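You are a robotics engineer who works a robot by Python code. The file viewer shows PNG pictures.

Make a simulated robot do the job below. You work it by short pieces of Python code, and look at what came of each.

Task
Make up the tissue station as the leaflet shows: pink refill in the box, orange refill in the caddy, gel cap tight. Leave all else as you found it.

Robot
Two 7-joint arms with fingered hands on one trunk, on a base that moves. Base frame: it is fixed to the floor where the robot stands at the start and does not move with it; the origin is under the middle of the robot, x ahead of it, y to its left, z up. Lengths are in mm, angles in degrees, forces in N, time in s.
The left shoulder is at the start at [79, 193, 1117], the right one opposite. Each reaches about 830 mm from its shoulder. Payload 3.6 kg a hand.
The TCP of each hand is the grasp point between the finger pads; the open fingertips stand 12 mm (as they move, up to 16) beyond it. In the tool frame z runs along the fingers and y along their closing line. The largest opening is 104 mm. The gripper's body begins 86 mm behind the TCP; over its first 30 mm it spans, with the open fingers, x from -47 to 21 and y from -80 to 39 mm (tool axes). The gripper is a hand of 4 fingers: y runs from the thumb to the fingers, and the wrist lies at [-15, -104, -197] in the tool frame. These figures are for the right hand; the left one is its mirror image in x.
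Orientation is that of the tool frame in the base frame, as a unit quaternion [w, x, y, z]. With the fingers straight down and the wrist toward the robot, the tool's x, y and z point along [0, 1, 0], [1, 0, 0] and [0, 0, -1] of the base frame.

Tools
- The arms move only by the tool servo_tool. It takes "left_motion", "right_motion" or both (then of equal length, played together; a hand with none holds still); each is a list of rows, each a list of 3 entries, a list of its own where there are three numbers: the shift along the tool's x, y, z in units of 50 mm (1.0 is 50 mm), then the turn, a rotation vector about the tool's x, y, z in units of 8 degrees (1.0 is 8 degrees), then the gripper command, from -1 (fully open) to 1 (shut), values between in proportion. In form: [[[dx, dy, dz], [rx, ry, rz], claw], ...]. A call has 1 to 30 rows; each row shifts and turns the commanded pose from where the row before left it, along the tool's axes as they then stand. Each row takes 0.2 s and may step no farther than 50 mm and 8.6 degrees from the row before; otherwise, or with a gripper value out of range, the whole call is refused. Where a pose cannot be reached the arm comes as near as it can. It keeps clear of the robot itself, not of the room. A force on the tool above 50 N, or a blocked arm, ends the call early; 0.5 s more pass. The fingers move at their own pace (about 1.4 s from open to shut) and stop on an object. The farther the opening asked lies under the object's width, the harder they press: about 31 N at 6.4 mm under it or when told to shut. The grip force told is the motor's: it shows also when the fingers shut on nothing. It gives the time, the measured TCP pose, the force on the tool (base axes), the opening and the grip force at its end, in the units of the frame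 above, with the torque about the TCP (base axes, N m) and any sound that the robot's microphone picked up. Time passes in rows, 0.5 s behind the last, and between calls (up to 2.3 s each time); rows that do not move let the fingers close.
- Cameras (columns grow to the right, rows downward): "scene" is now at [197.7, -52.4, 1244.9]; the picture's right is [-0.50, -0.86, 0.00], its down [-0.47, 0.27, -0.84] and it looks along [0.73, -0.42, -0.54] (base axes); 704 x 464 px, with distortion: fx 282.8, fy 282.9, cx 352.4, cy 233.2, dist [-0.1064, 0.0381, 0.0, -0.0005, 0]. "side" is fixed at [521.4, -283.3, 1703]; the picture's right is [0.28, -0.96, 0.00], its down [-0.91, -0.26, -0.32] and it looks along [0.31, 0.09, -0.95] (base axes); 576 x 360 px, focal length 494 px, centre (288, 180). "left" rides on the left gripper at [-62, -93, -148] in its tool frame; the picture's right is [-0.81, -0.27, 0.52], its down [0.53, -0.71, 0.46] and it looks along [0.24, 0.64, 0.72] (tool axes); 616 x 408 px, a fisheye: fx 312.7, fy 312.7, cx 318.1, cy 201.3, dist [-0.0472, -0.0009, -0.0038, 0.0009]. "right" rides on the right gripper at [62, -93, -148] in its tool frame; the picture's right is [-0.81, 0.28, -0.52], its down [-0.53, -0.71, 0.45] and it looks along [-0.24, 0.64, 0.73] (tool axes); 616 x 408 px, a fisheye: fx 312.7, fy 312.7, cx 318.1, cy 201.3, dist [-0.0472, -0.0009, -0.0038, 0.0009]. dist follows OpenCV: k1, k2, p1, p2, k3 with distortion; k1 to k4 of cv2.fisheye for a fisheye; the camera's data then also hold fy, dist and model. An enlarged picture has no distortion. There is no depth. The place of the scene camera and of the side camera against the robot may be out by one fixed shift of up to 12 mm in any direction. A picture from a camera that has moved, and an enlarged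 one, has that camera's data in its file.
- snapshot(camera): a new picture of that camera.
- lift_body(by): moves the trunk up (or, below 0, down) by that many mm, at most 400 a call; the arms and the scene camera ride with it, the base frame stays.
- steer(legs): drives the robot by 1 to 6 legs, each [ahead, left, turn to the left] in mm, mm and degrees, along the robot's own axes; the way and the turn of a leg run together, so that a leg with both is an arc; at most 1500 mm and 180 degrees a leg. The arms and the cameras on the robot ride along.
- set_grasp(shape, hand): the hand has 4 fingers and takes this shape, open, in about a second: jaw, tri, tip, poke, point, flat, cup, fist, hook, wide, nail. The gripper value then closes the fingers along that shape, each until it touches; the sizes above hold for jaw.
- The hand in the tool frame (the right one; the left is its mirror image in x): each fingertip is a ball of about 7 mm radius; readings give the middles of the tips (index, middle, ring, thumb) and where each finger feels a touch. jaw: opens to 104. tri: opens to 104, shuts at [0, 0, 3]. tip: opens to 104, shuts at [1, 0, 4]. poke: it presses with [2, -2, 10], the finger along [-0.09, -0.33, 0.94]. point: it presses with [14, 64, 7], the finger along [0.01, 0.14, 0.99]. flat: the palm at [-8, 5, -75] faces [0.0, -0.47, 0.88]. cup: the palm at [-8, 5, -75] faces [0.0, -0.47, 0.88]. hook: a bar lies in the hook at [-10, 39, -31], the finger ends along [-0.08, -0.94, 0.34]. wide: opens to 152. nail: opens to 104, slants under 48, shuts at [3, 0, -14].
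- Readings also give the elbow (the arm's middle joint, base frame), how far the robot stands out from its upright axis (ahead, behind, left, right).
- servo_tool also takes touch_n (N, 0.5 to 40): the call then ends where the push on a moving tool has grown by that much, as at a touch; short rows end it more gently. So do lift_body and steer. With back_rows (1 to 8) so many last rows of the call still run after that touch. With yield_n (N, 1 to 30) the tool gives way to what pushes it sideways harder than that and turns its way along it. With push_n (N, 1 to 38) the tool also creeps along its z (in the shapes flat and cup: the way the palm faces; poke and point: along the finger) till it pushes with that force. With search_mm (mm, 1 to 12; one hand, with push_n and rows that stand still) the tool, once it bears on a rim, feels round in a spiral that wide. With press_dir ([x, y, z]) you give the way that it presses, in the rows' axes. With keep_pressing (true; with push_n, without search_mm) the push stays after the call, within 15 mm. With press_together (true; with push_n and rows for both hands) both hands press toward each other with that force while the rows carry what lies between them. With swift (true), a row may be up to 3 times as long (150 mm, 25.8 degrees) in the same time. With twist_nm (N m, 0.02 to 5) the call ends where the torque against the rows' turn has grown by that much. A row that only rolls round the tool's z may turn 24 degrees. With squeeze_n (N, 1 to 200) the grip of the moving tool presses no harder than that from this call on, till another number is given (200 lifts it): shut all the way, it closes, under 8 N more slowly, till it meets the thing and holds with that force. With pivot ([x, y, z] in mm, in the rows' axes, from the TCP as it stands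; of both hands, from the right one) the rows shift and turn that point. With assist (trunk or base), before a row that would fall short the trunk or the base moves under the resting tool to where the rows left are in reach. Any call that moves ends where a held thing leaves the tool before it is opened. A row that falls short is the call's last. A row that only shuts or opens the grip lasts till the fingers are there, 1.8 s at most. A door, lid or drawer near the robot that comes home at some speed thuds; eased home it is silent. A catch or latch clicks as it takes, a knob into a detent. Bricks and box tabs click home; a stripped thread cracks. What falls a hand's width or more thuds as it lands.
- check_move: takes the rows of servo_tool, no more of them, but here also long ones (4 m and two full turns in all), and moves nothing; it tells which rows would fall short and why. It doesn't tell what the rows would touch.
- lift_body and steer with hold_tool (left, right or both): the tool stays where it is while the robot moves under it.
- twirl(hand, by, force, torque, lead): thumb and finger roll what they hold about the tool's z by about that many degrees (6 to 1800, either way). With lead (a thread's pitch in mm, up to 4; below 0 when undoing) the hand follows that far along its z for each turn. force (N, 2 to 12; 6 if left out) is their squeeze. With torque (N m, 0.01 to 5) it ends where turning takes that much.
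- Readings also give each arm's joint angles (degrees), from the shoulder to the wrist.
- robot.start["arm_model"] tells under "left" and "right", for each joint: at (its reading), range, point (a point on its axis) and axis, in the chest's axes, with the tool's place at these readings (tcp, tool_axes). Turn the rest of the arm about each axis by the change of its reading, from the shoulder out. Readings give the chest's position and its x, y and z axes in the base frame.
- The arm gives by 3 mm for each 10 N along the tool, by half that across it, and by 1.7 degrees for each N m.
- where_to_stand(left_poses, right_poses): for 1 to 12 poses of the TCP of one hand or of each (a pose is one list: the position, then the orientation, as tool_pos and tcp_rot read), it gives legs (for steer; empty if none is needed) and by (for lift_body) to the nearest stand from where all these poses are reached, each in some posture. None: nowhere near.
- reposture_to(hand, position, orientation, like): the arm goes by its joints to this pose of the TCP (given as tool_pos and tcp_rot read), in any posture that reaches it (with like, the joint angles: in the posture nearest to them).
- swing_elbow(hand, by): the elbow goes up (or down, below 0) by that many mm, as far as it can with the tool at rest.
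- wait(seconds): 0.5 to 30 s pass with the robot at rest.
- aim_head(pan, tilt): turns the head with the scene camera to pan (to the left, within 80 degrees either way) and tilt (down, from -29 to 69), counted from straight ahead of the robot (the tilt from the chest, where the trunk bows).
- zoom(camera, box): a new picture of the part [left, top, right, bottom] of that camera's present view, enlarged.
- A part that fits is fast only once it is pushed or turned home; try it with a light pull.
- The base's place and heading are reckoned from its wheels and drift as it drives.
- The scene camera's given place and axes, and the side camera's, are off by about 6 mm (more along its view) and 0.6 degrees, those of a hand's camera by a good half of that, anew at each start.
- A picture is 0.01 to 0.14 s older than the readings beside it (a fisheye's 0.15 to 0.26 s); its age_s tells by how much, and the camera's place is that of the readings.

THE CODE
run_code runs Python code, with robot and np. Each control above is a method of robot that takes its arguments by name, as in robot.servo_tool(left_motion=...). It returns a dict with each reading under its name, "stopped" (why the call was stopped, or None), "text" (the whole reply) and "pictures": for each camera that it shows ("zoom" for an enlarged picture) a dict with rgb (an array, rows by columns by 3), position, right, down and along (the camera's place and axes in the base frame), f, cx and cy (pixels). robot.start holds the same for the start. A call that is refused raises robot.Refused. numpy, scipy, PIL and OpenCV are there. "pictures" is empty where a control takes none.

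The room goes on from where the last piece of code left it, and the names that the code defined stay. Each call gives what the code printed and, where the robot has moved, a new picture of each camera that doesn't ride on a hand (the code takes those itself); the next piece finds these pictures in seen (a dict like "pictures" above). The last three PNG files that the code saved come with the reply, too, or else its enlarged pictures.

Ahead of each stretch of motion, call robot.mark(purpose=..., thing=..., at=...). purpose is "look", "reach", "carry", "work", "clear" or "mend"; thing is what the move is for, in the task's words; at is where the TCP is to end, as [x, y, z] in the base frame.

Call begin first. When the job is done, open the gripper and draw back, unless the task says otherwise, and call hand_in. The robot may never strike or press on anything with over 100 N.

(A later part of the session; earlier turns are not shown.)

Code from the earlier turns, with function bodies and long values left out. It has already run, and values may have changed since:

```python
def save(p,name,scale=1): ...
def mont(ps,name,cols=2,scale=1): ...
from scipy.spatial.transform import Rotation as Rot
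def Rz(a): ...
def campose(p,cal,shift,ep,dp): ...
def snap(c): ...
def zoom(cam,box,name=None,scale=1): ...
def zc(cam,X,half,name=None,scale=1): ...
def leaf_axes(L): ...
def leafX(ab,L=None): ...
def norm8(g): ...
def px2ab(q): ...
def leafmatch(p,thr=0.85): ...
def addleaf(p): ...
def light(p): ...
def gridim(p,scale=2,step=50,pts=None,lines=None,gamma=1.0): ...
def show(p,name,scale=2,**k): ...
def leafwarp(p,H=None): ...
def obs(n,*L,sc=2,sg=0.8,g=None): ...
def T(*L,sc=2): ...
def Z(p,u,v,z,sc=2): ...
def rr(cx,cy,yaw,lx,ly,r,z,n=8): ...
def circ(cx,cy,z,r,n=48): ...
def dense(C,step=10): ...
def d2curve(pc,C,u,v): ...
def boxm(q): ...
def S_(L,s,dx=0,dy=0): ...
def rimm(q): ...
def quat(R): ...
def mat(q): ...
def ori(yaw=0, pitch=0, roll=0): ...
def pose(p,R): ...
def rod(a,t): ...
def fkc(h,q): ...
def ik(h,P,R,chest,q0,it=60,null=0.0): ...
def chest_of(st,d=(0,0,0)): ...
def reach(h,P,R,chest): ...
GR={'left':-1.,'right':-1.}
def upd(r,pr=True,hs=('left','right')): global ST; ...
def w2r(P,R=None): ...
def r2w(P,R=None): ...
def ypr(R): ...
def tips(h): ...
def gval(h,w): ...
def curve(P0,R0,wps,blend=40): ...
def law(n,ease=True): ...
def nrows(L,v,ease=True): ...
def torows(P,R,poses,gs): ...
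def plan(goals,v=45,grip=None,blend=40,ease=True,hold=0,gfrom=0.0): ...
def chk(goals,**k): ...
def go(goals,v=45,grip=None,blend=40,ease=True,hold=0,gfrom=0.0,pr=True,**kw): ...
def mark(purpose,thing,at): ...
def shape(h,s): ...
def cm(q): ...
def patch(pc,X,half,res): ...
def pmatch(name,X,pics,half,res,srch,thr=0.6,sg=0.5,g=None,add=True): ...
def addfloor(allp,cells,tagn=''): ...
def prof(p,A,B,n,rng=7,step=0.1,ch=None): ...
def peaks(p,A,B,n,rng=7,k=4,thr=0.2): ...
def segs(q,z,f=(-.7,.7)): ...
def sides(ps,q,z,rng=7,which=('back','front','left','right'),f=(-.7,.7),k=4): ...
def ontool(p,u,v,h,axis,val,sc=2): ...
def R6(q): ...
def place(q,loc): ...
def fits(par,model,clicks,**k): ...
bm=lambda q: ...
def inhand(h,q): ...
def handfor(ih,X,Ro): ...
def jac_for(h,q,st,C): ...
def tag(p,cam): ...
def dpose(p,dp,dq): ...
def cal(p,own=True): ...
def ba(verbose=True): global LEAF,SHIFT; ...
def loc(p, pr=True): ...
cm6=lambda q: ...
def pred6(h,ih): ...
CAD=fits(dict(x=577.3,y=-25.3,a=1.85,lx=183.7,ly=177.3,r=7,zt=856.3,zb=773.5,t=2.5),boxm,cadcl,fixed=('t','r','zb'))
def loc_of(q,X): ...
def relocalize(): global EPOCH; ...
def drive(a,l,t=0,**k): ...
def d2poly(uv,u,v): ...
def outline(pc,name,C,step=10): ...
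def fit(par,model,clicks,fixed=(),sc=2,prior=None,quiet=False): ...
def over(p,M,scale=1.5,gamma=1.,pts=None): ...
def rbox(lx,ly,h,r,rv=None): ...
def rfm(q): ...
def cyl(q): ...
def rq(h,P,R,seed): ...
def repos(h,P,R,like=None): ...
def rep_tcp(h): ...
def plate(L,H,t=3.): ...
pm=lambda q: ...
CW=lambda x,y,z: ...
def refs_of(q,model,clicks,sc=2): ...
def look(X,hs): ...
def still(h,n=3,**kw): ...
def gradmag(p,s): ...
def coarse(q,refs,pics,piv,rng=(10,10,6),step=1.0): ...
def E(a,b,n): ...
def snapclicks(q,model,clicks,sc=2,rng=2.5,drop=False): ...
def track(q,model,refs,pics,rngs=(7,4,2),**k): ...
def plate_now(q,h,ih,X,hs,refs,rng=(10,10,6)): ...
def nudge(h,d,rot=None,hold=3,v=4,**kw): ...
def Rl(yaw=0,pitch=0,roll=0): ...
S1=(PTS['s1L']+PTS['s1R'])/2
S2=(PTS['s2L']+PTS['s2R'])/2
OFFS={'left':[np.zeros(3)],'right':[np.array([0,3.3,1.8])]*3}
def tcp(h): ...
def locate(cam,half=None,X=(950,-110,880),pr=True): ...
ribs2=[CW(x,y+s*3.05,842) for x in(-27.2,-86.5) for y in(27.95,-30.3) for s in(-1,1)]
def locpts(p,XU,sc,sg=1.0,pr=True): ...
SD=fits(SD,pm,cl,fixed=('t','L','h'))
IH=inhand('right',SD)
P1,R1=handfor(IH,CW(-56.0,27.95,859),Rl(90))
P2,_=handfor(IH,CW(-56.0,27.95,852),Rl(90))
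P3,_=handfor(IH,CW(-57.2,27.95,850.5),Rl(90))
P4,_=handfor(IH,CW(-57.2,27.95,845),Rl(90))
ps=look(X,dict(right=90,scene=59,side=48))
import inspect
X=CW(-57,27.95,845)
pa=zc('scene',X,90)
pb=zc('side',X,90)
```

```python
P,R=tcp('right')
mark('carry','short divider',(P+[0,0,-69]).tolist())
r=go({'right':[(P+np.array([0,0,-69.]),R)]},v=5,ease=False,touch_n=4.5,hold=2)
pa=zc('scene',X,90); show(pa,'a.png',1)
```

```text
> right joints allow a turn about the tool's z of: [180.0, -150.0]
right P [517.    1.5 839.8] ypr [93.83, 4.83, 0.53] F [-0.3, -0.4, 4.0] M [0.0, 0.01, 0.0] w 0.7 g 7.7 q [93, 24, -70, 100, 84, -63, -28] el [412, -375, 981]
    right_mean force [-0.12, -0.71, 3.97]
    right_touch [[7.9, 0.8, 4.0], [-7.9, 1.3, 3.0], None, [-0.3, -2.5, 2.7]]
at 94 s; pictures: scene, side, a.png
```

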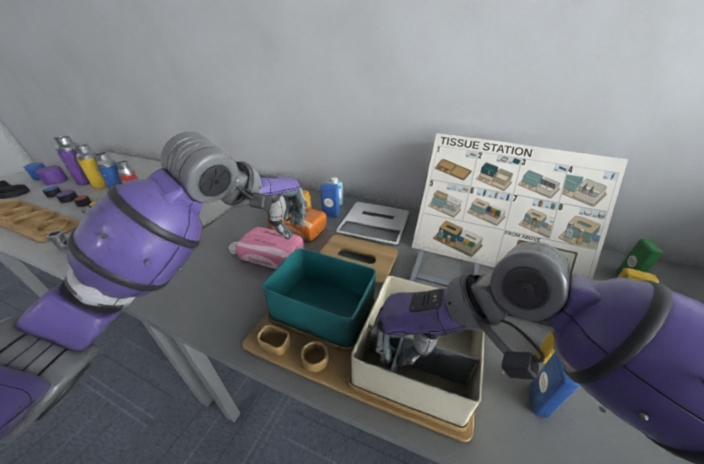

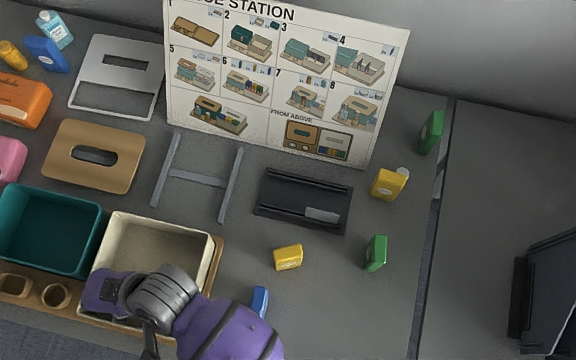

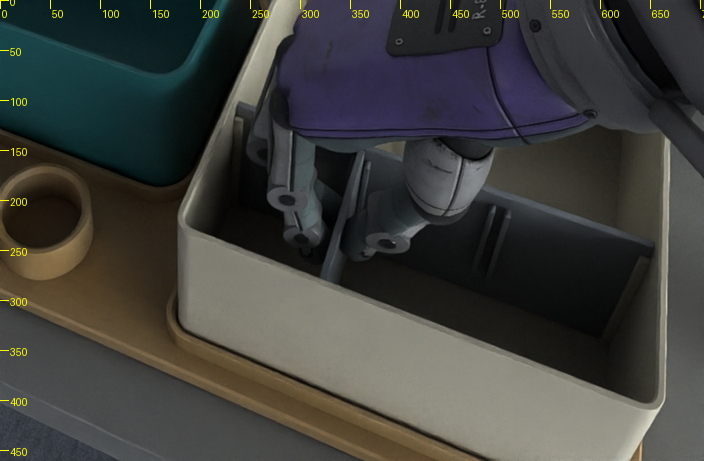

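```python
X=CW(-57,27.95,840)
pa=zc('scene',X,55); 
q=dict(x=CW(-57,27.95,0)[0],y=CW(-57,27.95,0)[1],z=776,a=92.09,b=0,c=0,L=61.6,h=72.5,t=3)
save(over(pa,pm(q),1.5,gamma=0.6),'a.png'); show(pa,'b.png',1.5,gamma=0.6)
pr_=cal(snap('right')); show(pr_,'c.png',1.5,gamma=0.7)
```

```text
at 94 s; pictures: a.png, b.png, c.png
```

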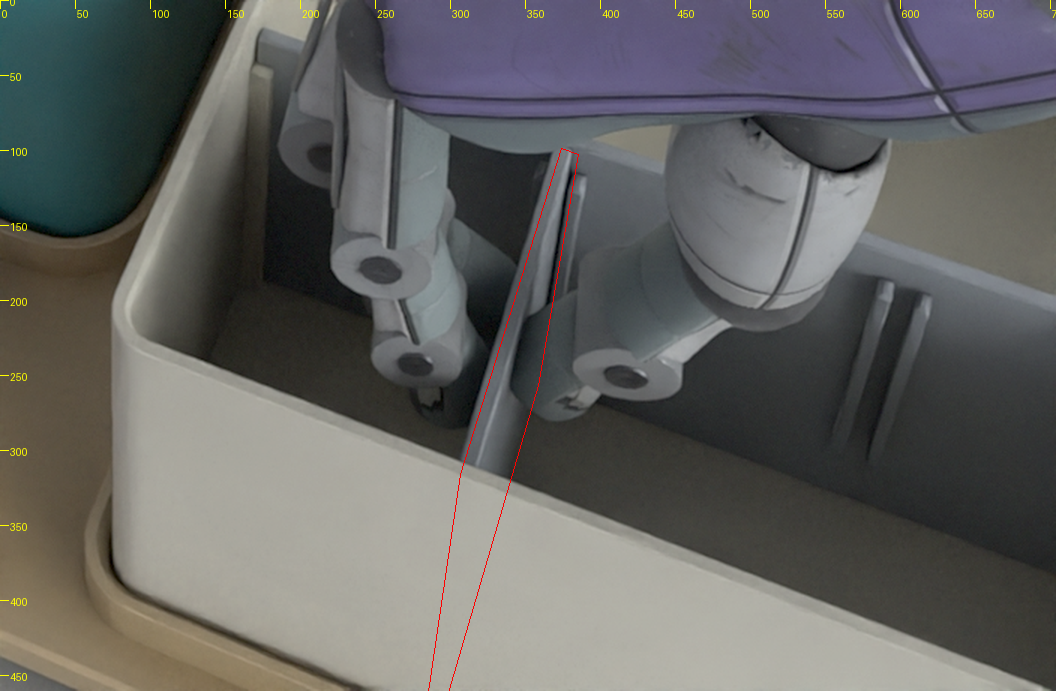

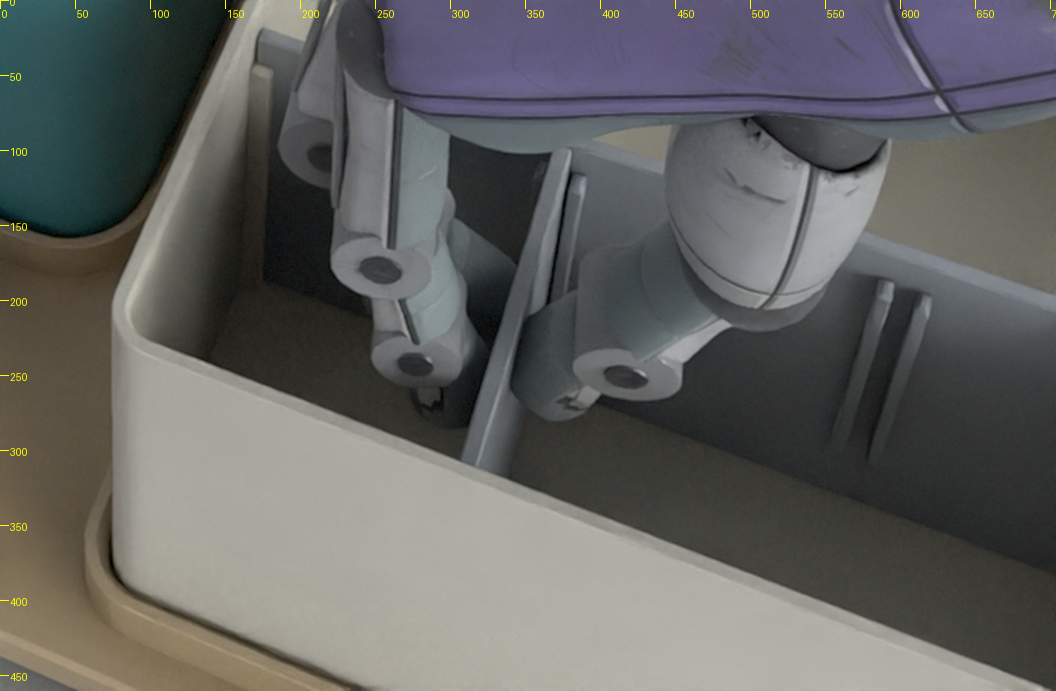

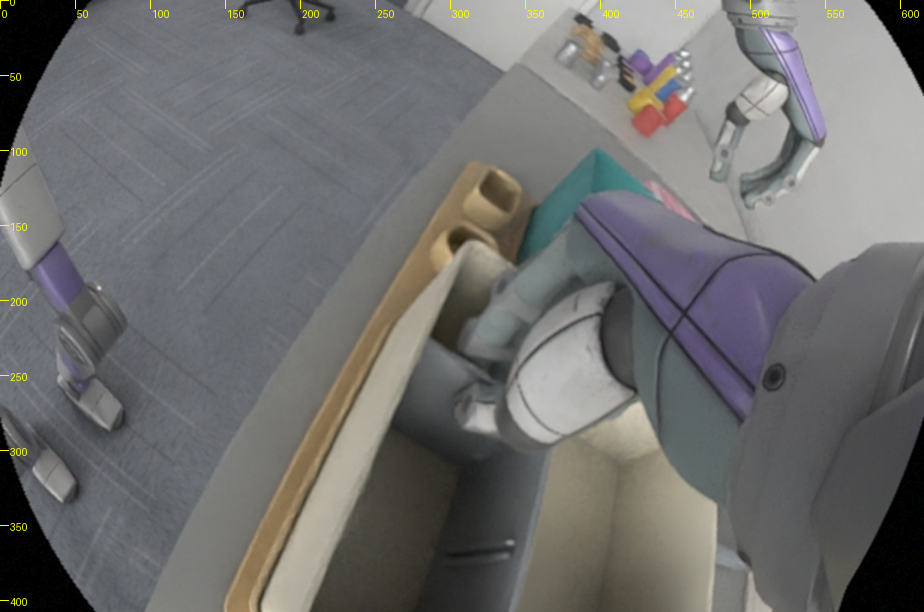

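```python
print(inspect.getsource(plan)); print(OFFS, S1,S2); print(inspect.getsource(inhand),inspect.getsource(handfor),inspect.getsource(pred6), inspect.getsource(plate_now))
ps=look(S2,{'side':48})
q2=dict(x=S2[0],y=S2[1],z=S2[2]-72.5,a=6.2,b=0,c=0,L=61.6,h=72.5,t=3)
save(over(ps[0],pm(q2),1.5,gamma=0.7),'a.png')
```

```text
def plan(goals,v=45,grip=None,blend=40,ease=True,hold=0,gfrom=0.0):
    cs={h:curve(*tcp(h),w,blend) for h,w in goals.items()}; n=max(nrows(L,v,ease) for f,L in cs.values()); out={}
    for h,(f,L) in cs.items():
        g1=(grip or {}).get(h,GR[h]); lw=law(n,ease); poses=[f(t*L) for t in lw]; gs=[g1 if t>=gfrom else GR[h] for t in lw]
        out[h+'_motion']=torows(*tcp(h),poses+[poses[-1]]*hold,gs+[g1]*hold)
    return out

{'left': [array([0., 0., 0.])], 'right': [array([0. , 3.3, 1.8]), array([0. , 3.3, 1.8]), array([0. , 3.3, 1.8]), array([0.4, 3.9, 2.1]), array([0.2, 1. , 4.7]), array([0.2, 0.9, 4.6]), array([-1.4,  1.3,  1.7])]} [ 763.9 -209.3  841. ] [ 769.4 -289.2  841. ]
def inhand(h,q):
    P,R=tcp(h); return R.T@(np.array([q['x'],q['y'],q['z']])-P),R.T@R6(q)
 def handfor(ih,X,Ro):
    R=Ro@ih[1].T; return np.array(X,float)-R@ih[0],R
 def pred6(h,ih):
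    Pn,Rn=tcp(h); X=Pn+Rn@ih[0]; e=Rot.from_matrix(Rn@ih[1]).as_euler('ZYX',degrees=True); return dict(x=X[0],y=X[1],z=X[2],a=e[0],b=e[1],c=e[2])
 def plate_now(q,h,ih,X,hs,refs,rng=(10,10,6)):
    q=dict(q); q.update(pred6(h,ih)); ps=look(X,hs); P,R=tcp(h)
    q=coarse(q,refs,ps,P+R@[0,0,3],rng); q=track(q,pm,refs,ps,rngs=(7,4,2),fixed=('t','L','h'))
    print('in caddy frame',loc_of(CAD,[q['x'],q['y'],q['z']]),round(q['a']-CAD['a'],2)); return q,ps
at 94 s; pictures: a.png
```

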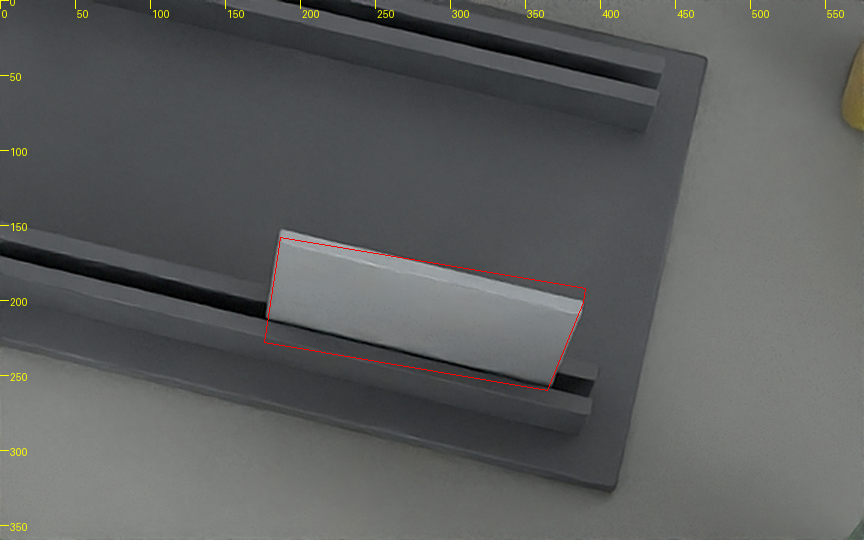

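```python
p=ps[0]
a=Z(p,187,155,841,1.5); b=Z(p,388,204,841,1.5); print(a,b,(a+b)/2,np.linalg.norm(a-b),np.degrees(np.arctan2(*(a-b)[1::-1]))-90)
S2n=(a+b)/2
P,R=tcp('right')
Rg=ori(4.5,3)
OFFS['right']+= [np.array([0,3.3,1.8])]*0
w=[(P+[0,0,45],R),(P+[30,-40,95],None),(np.array([S2n[0]-10,S2n[1]+20,935]),Rg),(np.array([S2n[0],S2n[1],868]),Rg)]
print(np.mean(OFFS['right'][-4:],0))
print(chk({'right':w},grip={'right':gval('right',20)}))
```

```text
[ 778.9 -235.7  841. ] [ 780.2 -277.3  841. ] [ 779.6 -256.5  841. ] 41.58999285367681 1.7874209385526854
[-0.2  1.8  3.3]
18 rows: every row is in reach
right fingertips at the last pose, as now bent (base frame): [[785.0, -250.0, 860.0], [786.0, -266.0, 861.0], [774.0, -284.0, 930.0], [771.0, -259.0, 862.0]]
None
at 94 s; pictures: scene, side
```

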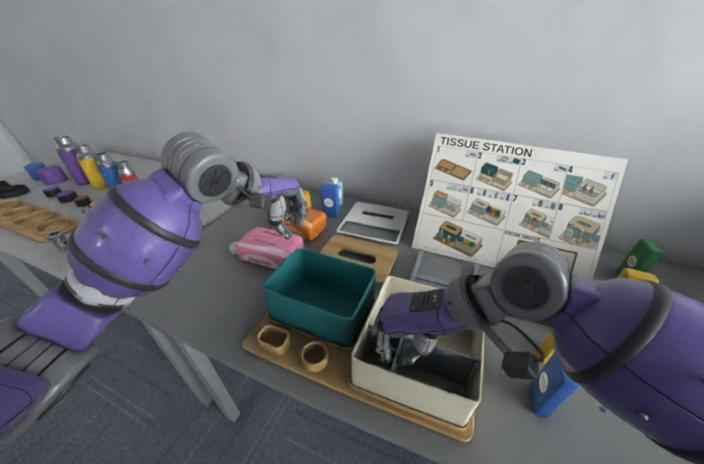

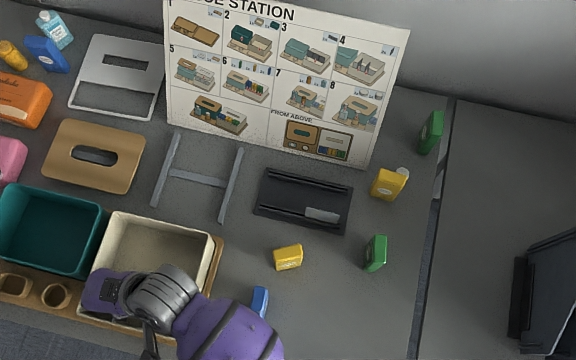

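```python
a=Z(p,281,235,841,1.5); b=Z(p,581,307,841,1.5); print(a,b,(a+b)/2,np.linalg.norm(a-b),np.degrees(np.arctan2(*(a-b)[1::-1]))-90)
S2n=(a+b)/2
```

```text
[ 768.  -258.3  841. ] [ 770.2 -319.7  841. ] [ 769.1 -289.   841. ] 61.451178307475956 2.0536280207399926
at 94 s; pictures: none, as the robot has not moved
```

```python
P,R=tcp('right'); g20=gval('right',20)
mark('clear','short divider',(P+[0,0,45]).tolist())
r=robot.servo_tool(right_motion=[[[0,0,0],[0,0,0],g20]]); GR['right']=g20; upd(r,True,['right'])
P,R=tcp('right')
G=np.array([S2n[0]-0.3,S2n[1]-1.6,833+1.4]); Rg=ori(4.5,3)
mark('reach','short divider',G.tolist())
w=[(P+[0,0,55],R),(P+[40,-50,100],None),(G+[-5,12,95],Rg),(G+[0,0,30],Rg)]
r=go({'right':w},v=45)
ps=look(S2n,{'side':48,'scene':50}); pr_=zc('right',S2n,110)
save(mont([gridim(ps[0],1),gridim(ps[1],1)]),'a.png'); show(pr_,'b.png',1.3,gamma=0.7)
print(tips('right'))
```

```text
> right joints allow a turn about the tool's z of: [180.0, -150.0]
right P [516.    0.6 840.3] ypr [93.72, 4.72, 0.54] F [-0.6, 0.3, 0.4] M [0.0, 0.01, 0.0] w 19.4 g 0.1 q [93, 24, -70, 100, 84, -63, -28] el [412, -375, 981]
    right_mean force [-0.09, -0.19, 1.29]
  > right joints allow a turn about the tool's z of: [90.0, -60.0]
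right P [ 769.4 -289.7  862.5] ypr [4.61, 2.85, 0.13] F [0.4, 0.2, 0.8] M [0.0, 0.01, -0.02] w 19.7 g 0.1 q [100, 38, -66, 74, 51, -60, 31] el [399, -443, 1032]
Traceback (most recent call last):
  File "code90", line 10, in <module>
    save(mont([gridim(ps[0],1),gridim(ps[1],1)]),'a.png'); show(pr_,'b.png',1.3,gamma=0.7)
         ~~~~^^^^^^^^^^^^^^^^^^^^^^^^^^^^^^^^^^^
TypeError: mont() missing 1 required positional argument: 'name'
at 100 s; pictures: scene, side, 484_zoom.png, 486_zoom.png, 488_zoom.png
```

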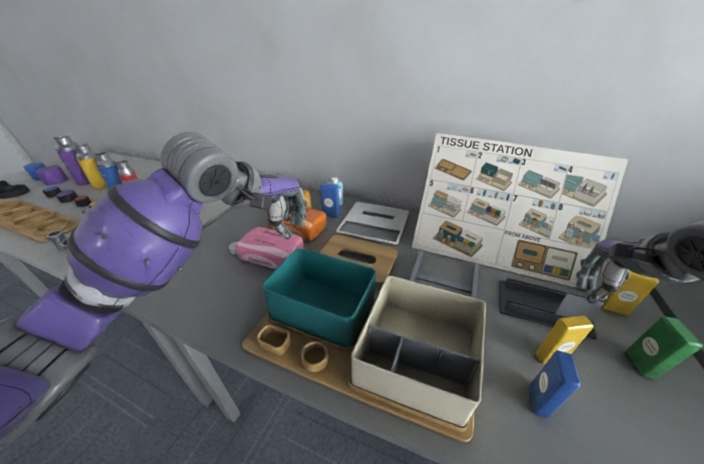

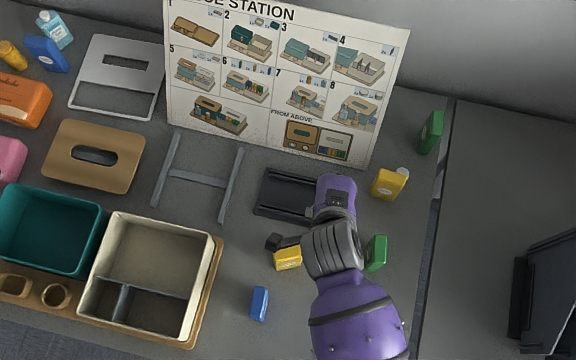

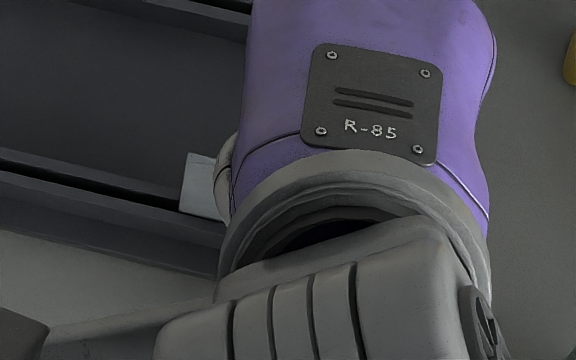

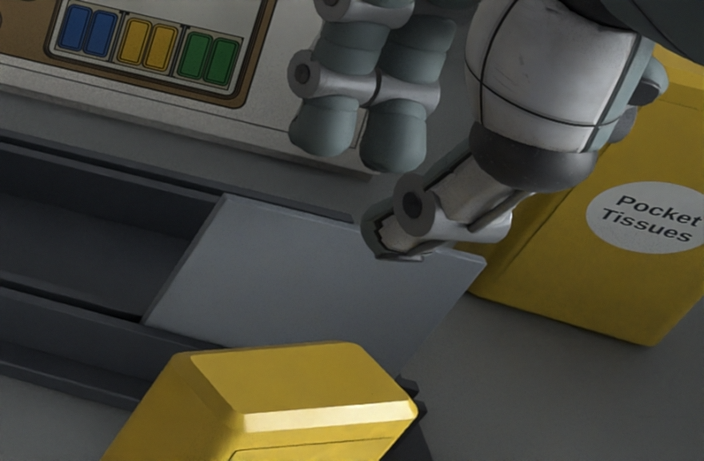

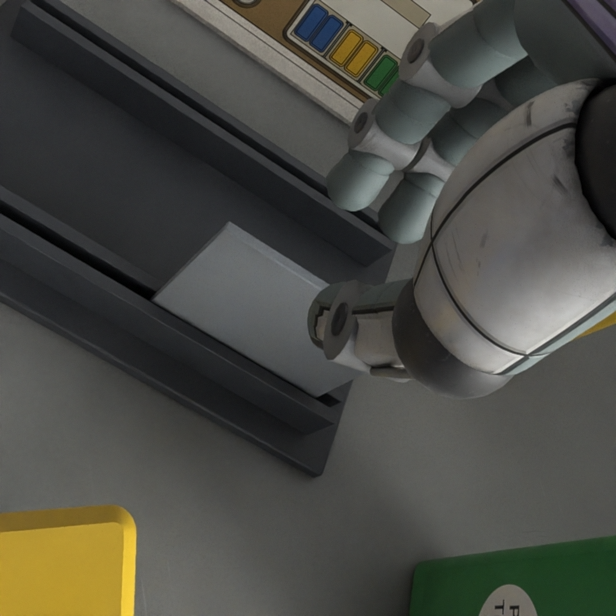

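```python
tp=tips('right'); print(tp)
q2=dict(x=S2n[0],y=S2n[1],z=S2n[2]-72.5,a=2.1,b=0,c=0,L=61.6,h=72.5,t=3)
save(over(ps[1],pm(q2),1.3,gamma=0.7,pts=tp),'a.png'); save(over(pr_,pm(q2),1.3,gamma=0.7,pts=tp),'b.png')
```

```text
[[ 785.6 -279.9  859.3]
 [ 787.4 -296.1  859.2]
 [ 761.9 -314.9  917.9]
 [ 751.8 -291.9  858.5]]
at 100 s; pictures: a.png, b.png
```

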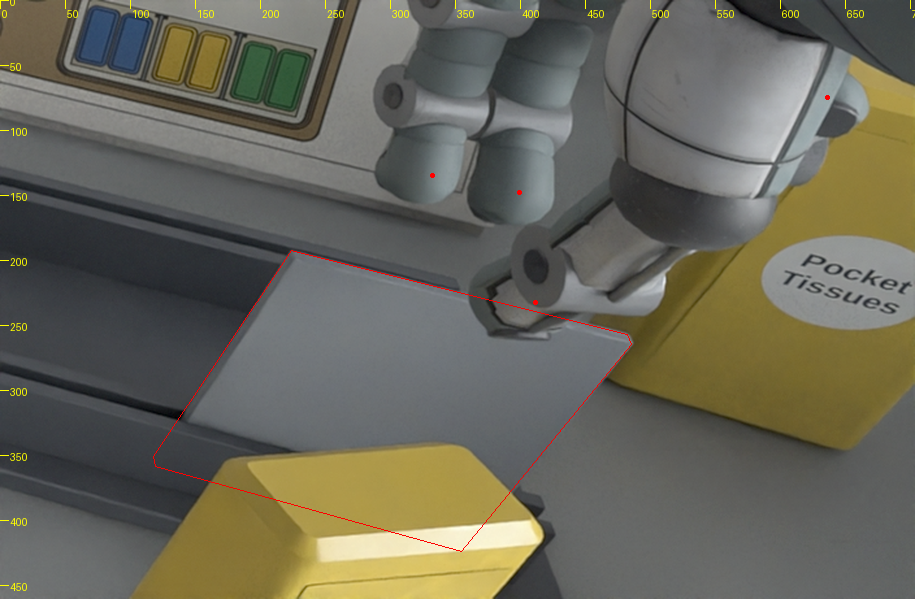

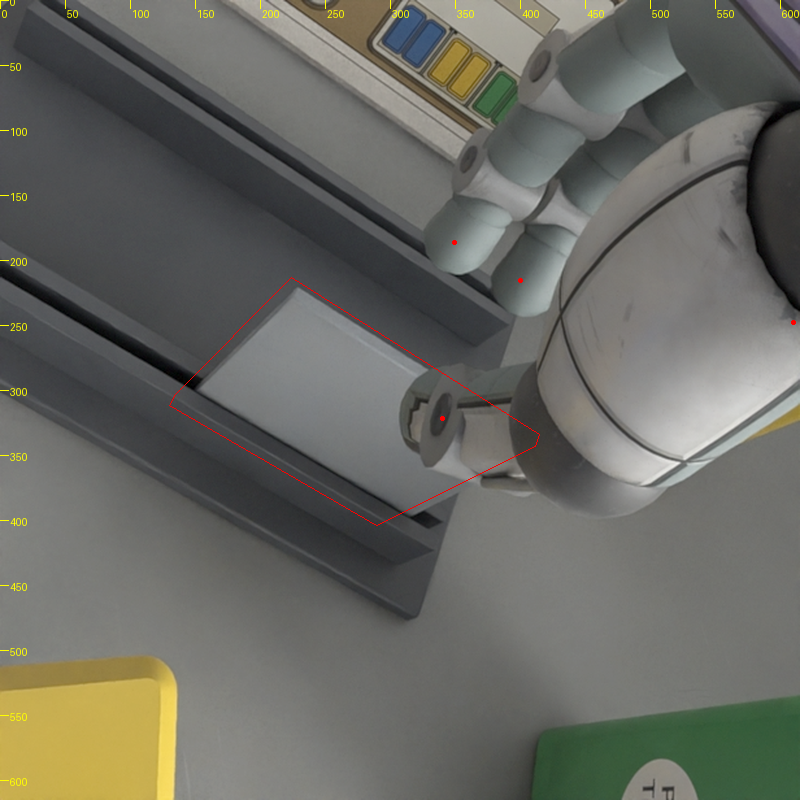

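```python
P,R=tcp('right')
Gt=np.array([S2n[0]-0.3,P[1]-0.5,P[2]-28])
mark('reach','short divider',Gt.tolist())
r=go({'right':[(Gt,R)]},v=12,touch_n=6)
r=robot.servo_tool(right_motion=[[[0,0,0],[0,0,0],1]],squeeze_n=8); GR['right']=1; upd(r,True,['right'])
ps=look(S2n,{'scene':50}); pr_=zc('right',S2n,110); tp=tips('right')
save(over(ps[0],pm(q2),1.3,gamma=0.7,pts=tp),'a.png'); save(over(pr_,pm(q2),1.3,gamma=0.7,pts=tp),'b.png')
print(inhand('right',q2), IH)
```

```text
> right joints allow a turn about the tool's z of: [90.0, -60.0]
right P [ 770.3 -289.8  834.9] ypr [4.77, 2.85, 0.13] F [-0.4, -0.5, -0.3] M [0.02, 0.01, 0.01] w 19.7 g 0.1 q [98, 37, -66, 73, 50, -57, 31] el [396, -438, 1019]
  > right joints allow a turn about the tool's z of: [90.0, -60.0]
right P [ 769.9 -289.9  835. ] ypr [4.77, 2.85, 0.13] F [0.0, 0.8, 0.0] M [0.03, 0.01, -0.02] w 0.7 g 7.9 q [98, 37, -66, 73, 50, -57, 31] el [396, -438, 1019]
    right_mean force [-0.19, 0.08, 0.07]
    right_touch [[9.4, -0.6, 4.4], [-7.1, -0.7, 3.9], None, [0.4, -4.1, 3.1]]
(array([ 0.8, -4. , 66.3]), array([[-0.,  1.,  0.],
       [ 1.,  0.,  0.],
       [ 0.,  0., -1.]])) (array([-2.3, -5.6, 68.1]), array([[-0. ,  1. ,  0. ],
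       [ 1. ,  0. ,  0.1],
       [ 0.1,  0. , -1. ]]))
at 103 s; pictures: scene, side, a.png, b.png
```

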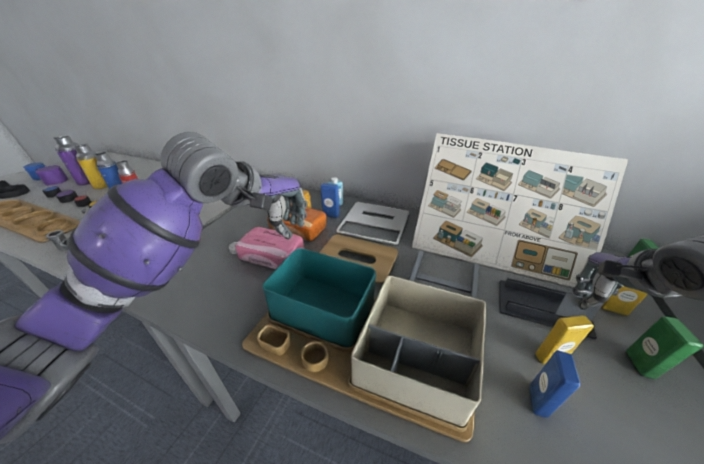

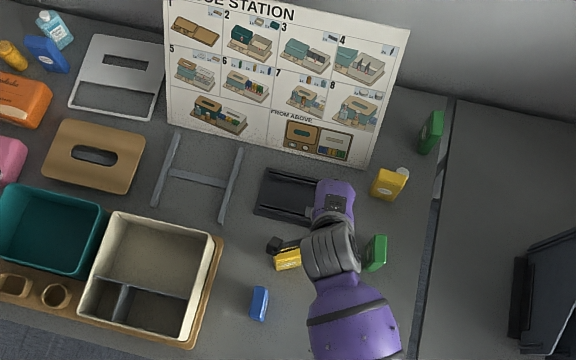

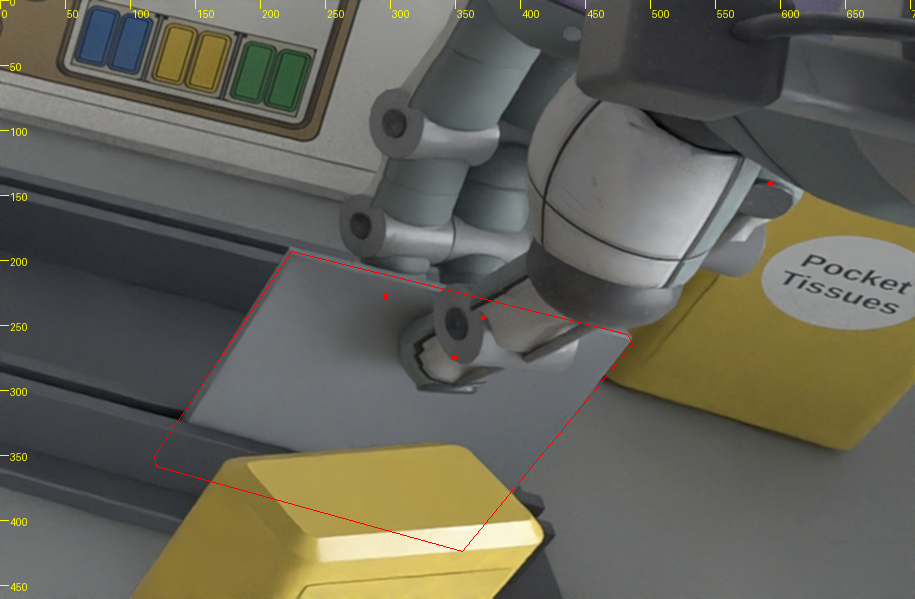

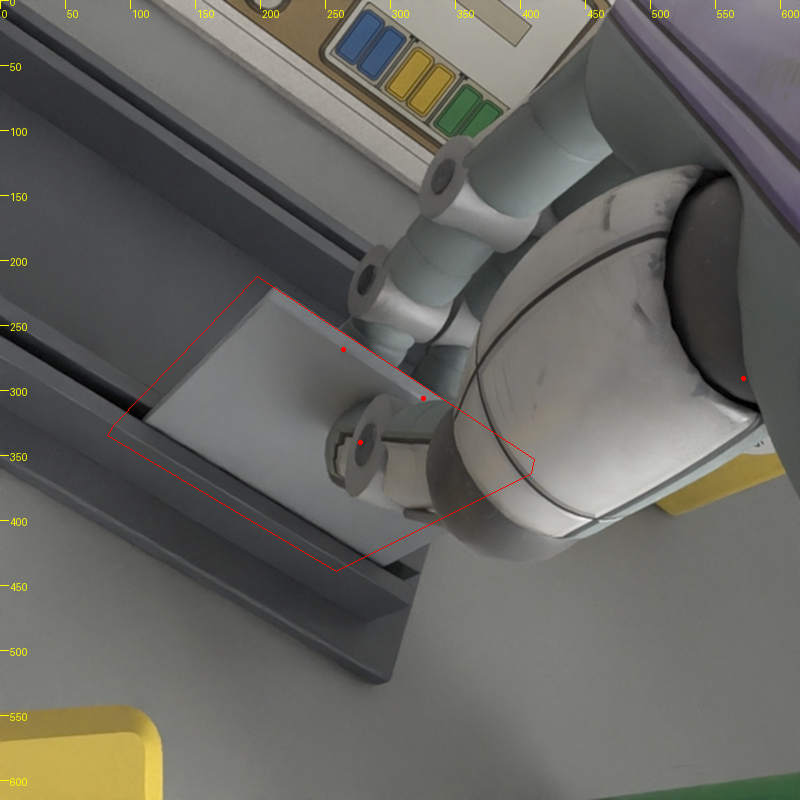

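```python
pcad=zc('side',CW(-57,0,830),70); pcad2=zc('scene',CW(-57,0,830),80)
P,R=tcp('right')
IH1=IH
ih=(np.array([-1.5,-4.6,66.8]),IH1[1])
Ro=Rot.from_euler('z',92.09,degrees=True).as_matrix()
Ph,Rh=handfor(ih,CW(-56,-30.3,870),Ro); print(Ph,ypr(Rh))
w=[(P+[0,0,45],R),(P+[-10,5,125],R),(Ph+[40,-45,22],Rh),(Ph,Rh)]
chk({'right':w})
mark('carry','short divider',Ph.tolist())
r=go({'right':w},v=40,hold=1)
IH=ih
SD=dict(SD); SD.update(pred6('right',IH))
X=CW(-57,-30.3,885)
ps=look(X,{'side':55,'scene':70}); pr_=zc('right',X,120)
for n,p in zip('abc',ps+[pr_]): save(over(p,pm(SD),1.3,gamma=0.7),n+'.png')
```

```text
[520.9 -58.8 937. ] [94.1, 4.87, 0.08]
18 rows: every row is in reach
right fingertips at the last pose, as now bent (base frame): [[512.0, -55.0, 929.0], [530.0, -54.0, 930.0], [547.0, -70.0, 993.0], [522.0, -69.0, 929.0]]
  > right joints allow a turn about the tool's z of: [180.0, -150.0]
right P [520.5 -58.3 934.4] ypr [93.75, 4.92, -0.16] F [-0.1, 0.0, -0.3] M [0.0, 0.01, -0.02] w 1.3 g 7.8 q [100, 33, -62, 107, 95, -72, -26] el [408, -423, 1026]
    right_touch [[8.7, 0.3, 3.4], [-9.0, -1.5, 3.4], None, [-0.1, -2.4, 3.0]]
at 107 s; pictures: scene, side, a.png, b.png, c.png
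```

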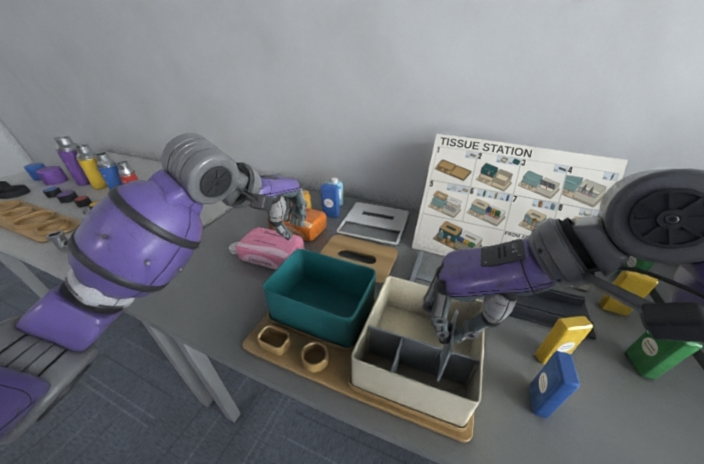

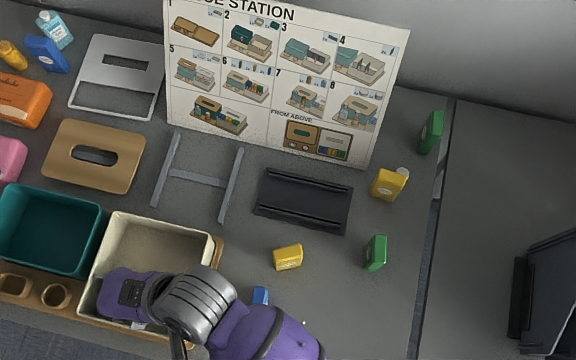

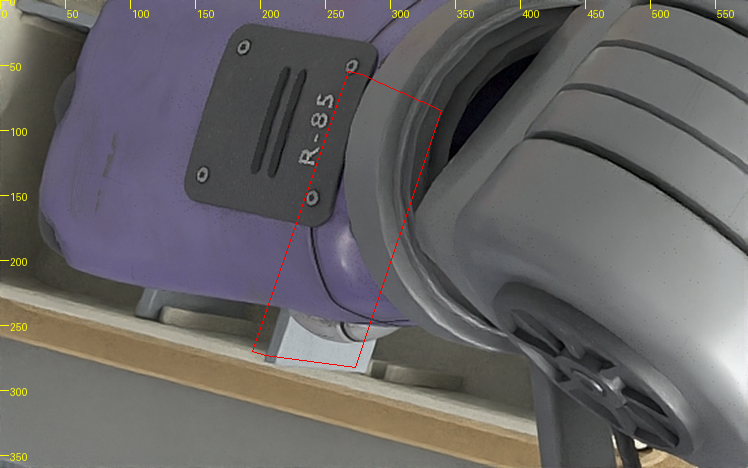

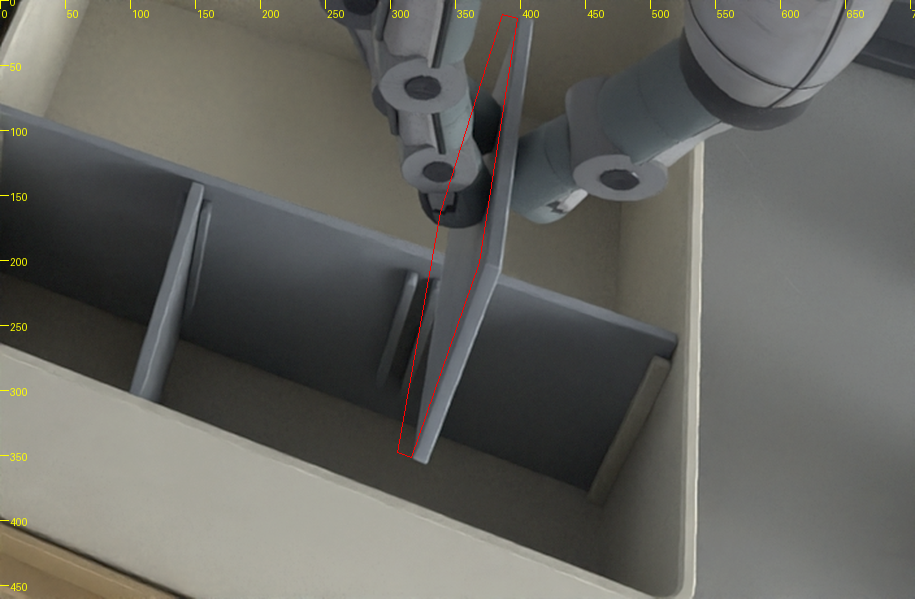

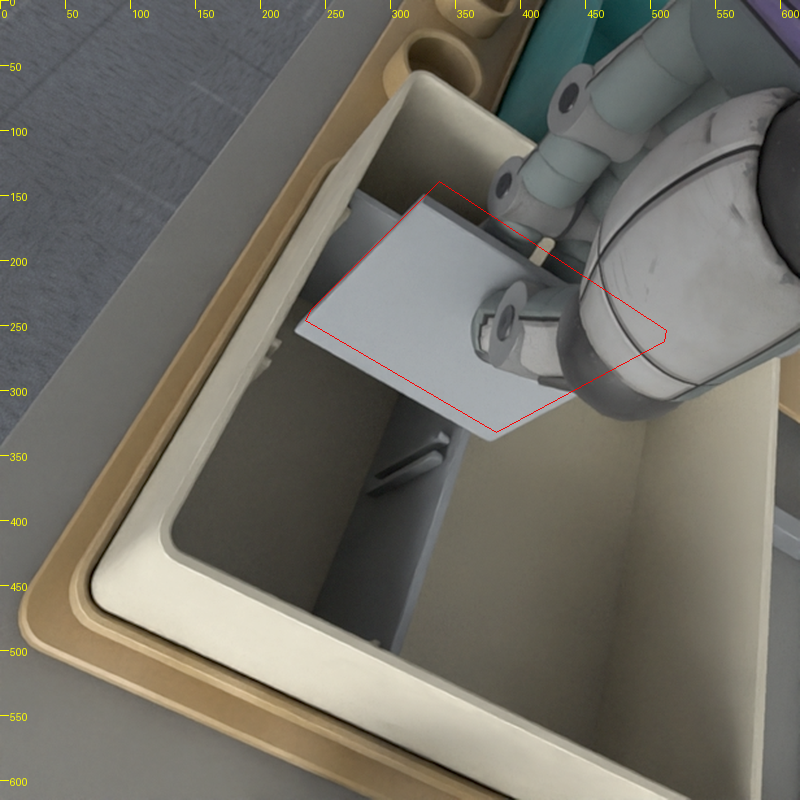

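```python
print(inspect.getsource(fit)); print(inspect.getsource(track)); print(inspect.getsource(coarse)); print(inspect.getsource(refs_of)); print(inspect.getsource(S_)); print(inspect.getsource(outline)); print(pm(SD)); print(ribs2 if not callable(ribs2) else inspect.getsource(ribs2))
p1=zc('scene',CW(-57,-30.3,905),50); p2=zc('side',CW(-80,-30.3,900),25); p3=zc('left',CW(-57,-30.3,900),50)
for n,p in zip('abc',[p1,p2,p3]): show(p,n+'.png',1.5,gamma=0.7)
```

```text
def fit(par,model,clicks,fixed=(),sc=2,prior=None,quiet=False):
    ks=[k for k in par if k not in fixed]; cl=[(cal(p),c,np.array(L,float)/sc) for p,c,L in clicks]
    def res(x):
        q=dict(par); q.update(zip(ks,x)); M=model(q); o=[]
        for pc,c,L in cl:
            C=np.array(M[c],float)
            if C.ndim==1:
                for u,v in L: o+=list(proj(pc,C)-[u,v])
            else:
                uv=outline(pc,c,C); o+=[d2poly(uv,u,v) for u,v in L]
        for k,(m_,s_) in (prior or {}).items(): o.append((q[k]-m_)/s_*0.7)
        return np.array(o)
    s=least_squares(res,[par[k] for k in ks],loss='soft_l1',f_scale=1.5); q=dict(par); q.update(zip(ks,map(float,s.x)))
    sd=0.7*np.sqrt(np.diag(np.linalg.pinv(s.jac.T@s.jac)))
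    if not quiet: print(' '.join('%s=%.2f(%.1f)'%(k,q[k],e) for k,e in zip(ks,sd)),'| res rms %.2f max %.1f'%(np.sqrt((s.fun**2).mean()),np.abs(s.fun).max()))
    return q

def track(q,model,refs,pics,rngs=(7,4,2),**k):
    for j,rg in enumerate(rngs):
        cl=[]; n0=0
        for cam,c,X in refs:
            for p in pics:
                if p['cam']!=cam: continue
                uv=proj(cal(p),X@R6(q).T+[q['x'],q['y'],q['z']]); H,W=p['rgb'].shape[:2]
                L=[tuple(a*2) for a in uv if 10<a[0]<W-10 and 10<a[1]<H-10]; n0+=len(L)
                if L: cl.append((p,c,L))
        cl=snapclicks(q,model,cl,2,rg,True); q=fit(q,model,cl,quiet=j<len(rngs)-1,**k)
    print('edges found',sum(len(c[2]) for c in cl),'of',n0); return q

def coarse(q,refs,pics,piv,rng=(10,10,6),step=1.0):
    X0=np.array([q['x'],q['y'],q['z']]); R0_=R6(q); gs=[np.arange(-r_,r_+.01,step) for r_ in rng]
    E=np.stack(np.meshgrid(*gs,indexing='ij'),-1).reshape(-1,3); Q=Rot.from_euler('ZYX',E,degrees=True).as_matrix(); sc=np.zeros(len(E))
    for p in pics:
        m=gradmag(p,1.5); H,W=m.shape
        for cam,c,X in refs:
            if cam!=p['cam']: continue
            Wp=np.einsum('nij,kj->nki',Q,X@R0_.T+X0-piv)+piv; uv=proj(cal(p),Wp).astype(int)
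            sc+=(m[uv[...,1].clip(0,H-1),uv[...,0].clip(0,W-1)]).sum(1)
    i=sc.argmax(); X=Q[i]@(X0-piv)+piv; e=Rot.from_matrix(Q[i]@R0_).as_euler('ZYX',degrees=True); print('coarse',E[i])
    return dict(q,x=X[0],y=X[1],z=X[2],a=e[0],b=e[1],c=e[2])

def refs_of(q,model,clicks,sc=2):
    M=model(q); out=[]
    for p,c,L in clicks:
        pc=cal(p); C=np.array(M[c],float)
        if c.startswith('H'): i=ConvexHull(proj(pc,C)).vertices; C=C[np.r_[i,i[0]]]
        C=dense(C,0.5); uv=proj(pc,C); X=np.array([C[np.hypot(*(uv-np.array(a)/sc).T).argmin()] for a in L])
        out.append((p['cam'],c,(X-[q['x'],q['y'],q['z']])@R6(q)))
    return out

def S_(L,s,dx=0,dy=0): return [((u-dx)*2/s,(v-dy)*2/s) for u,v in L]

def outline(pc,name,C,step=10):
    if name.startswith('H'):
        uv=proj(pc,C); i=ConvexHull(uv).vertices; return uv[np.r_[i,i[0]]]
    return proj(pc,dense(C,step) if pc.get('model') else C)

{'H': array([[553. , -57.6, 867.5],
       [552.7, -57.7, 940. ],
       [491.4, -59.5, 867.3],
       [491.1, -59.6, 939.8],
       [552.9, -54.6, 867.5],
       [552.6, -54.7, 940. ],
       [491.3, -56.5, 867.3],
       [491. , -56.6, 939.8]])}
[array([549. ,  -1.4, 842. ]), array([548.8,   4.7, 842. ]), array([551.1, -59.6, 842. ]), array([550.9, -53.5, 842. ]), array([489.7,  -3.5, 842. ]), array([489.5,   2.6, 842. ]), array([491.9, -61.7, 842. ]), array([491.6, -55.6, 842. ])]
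at 107 s; pictures: a.png, b.png, c.png
```

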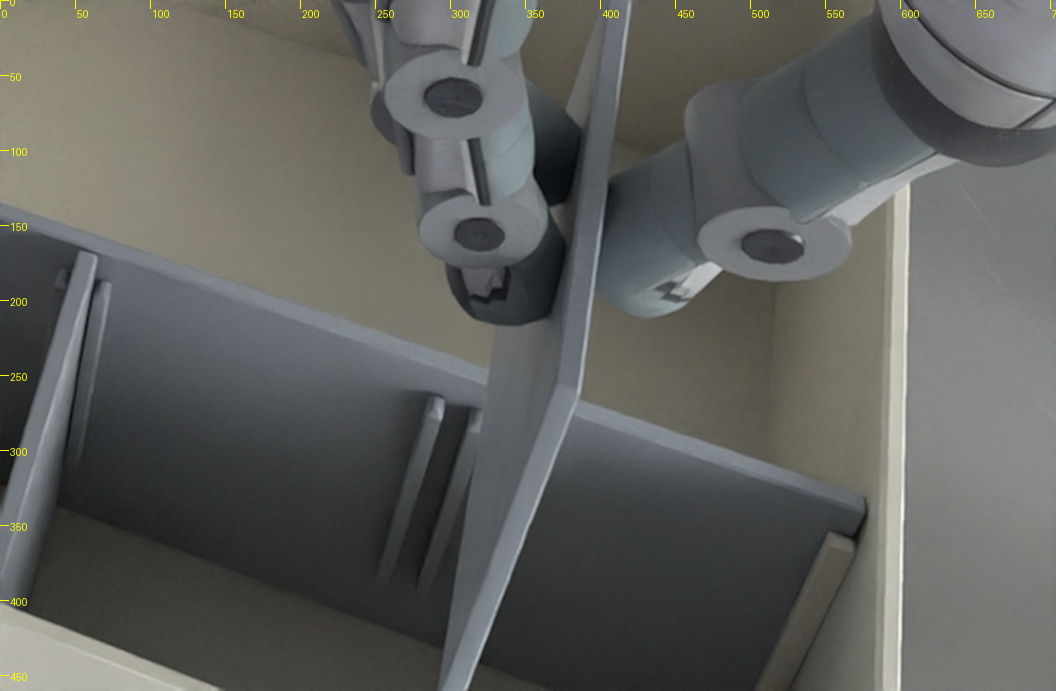

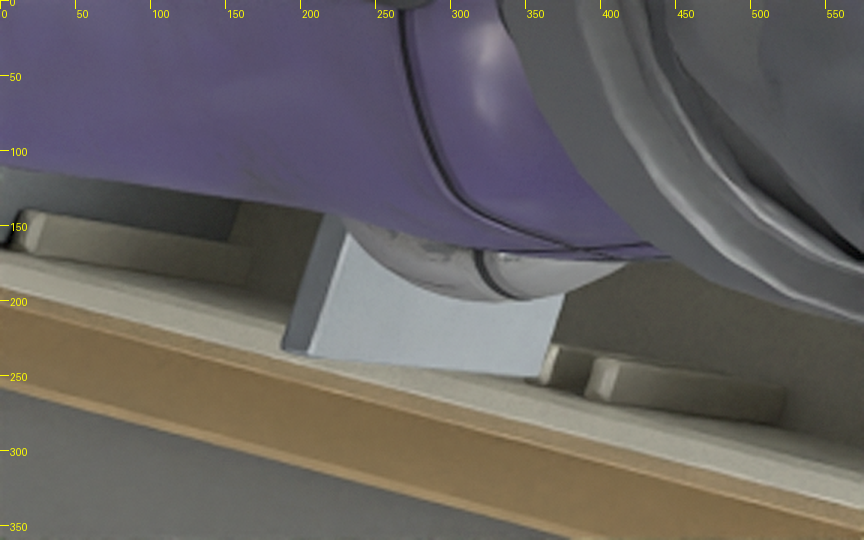

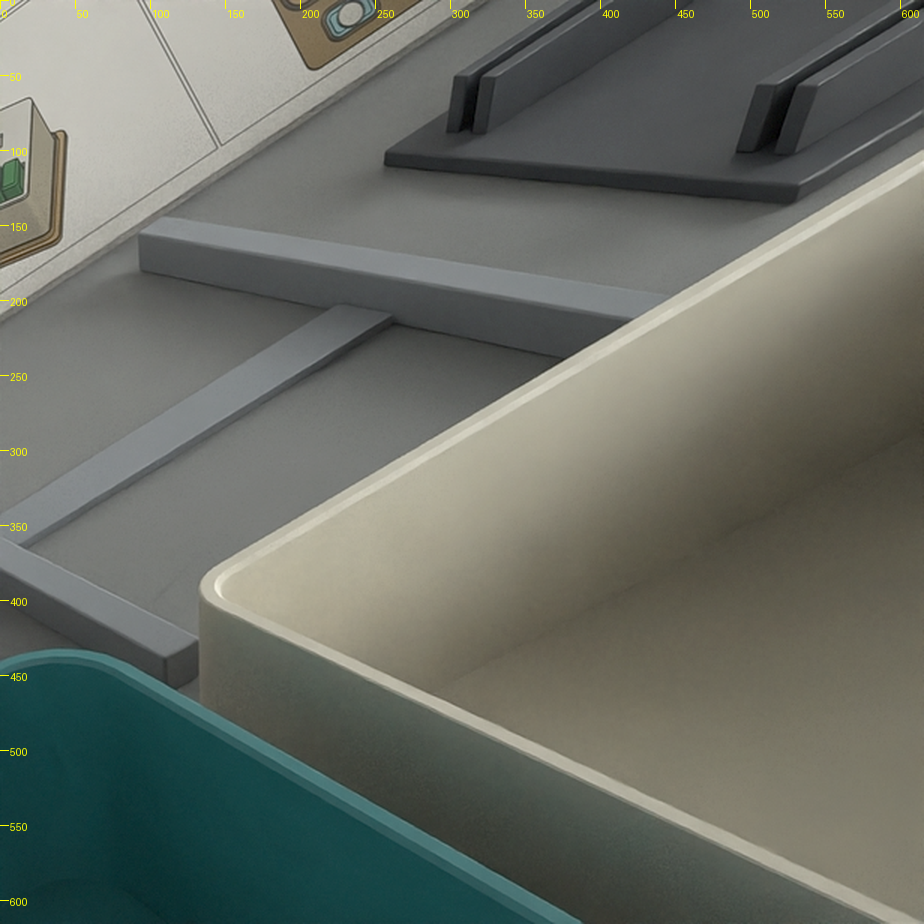

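```python
psc=ps[1]
cl=[(psc,'H',S_([(533,25),(520,140),(503,262),(485,320),(455,400),(431,455),(420,461),(420,420),(428,370),(437,300)],1.3)),
    (p1,'H',S_([(630,20),(612,160),(595,300),(570,425),(530,530),(480,660),(447,640),(466,520),(490,360),(575,100)],1.5)),
    (p2,'H',S_([(320,225),(302,290),(286,345),(330,360),(420,367),(520,375),(546,358),(560,310)],1.5))]
q=dict(SD); q['y']-=3
q=fits(q,pm,cl,fixed=('L','h','t'))
print(loc_of(CAD,[q['x'],q['y'],q['z']]),q['a']-CAD['a'])
save(over(psc,pm(q),1.3,gamma=0.7,pts=ribs2),'a.png'); save(over(p1,pm(q),1.5,gamma=0.7,pts=ribs2),'b.png'); save(over(p2,pm(q),1.5,gamma=0.7,pts=ribs2),'c.png')
```

```text
x=521.70(0.1) y=-59.88(0.1) z=868.57(0.2) a=92.19(0.1) b=-0.53(0.1) c=-0.67(0.1) | res rms 0.88 max 2.1
[-56.6 -32.6 868.6] 90.10401522421515
at 107 s; pictures: a.png, b.png, c.png
```

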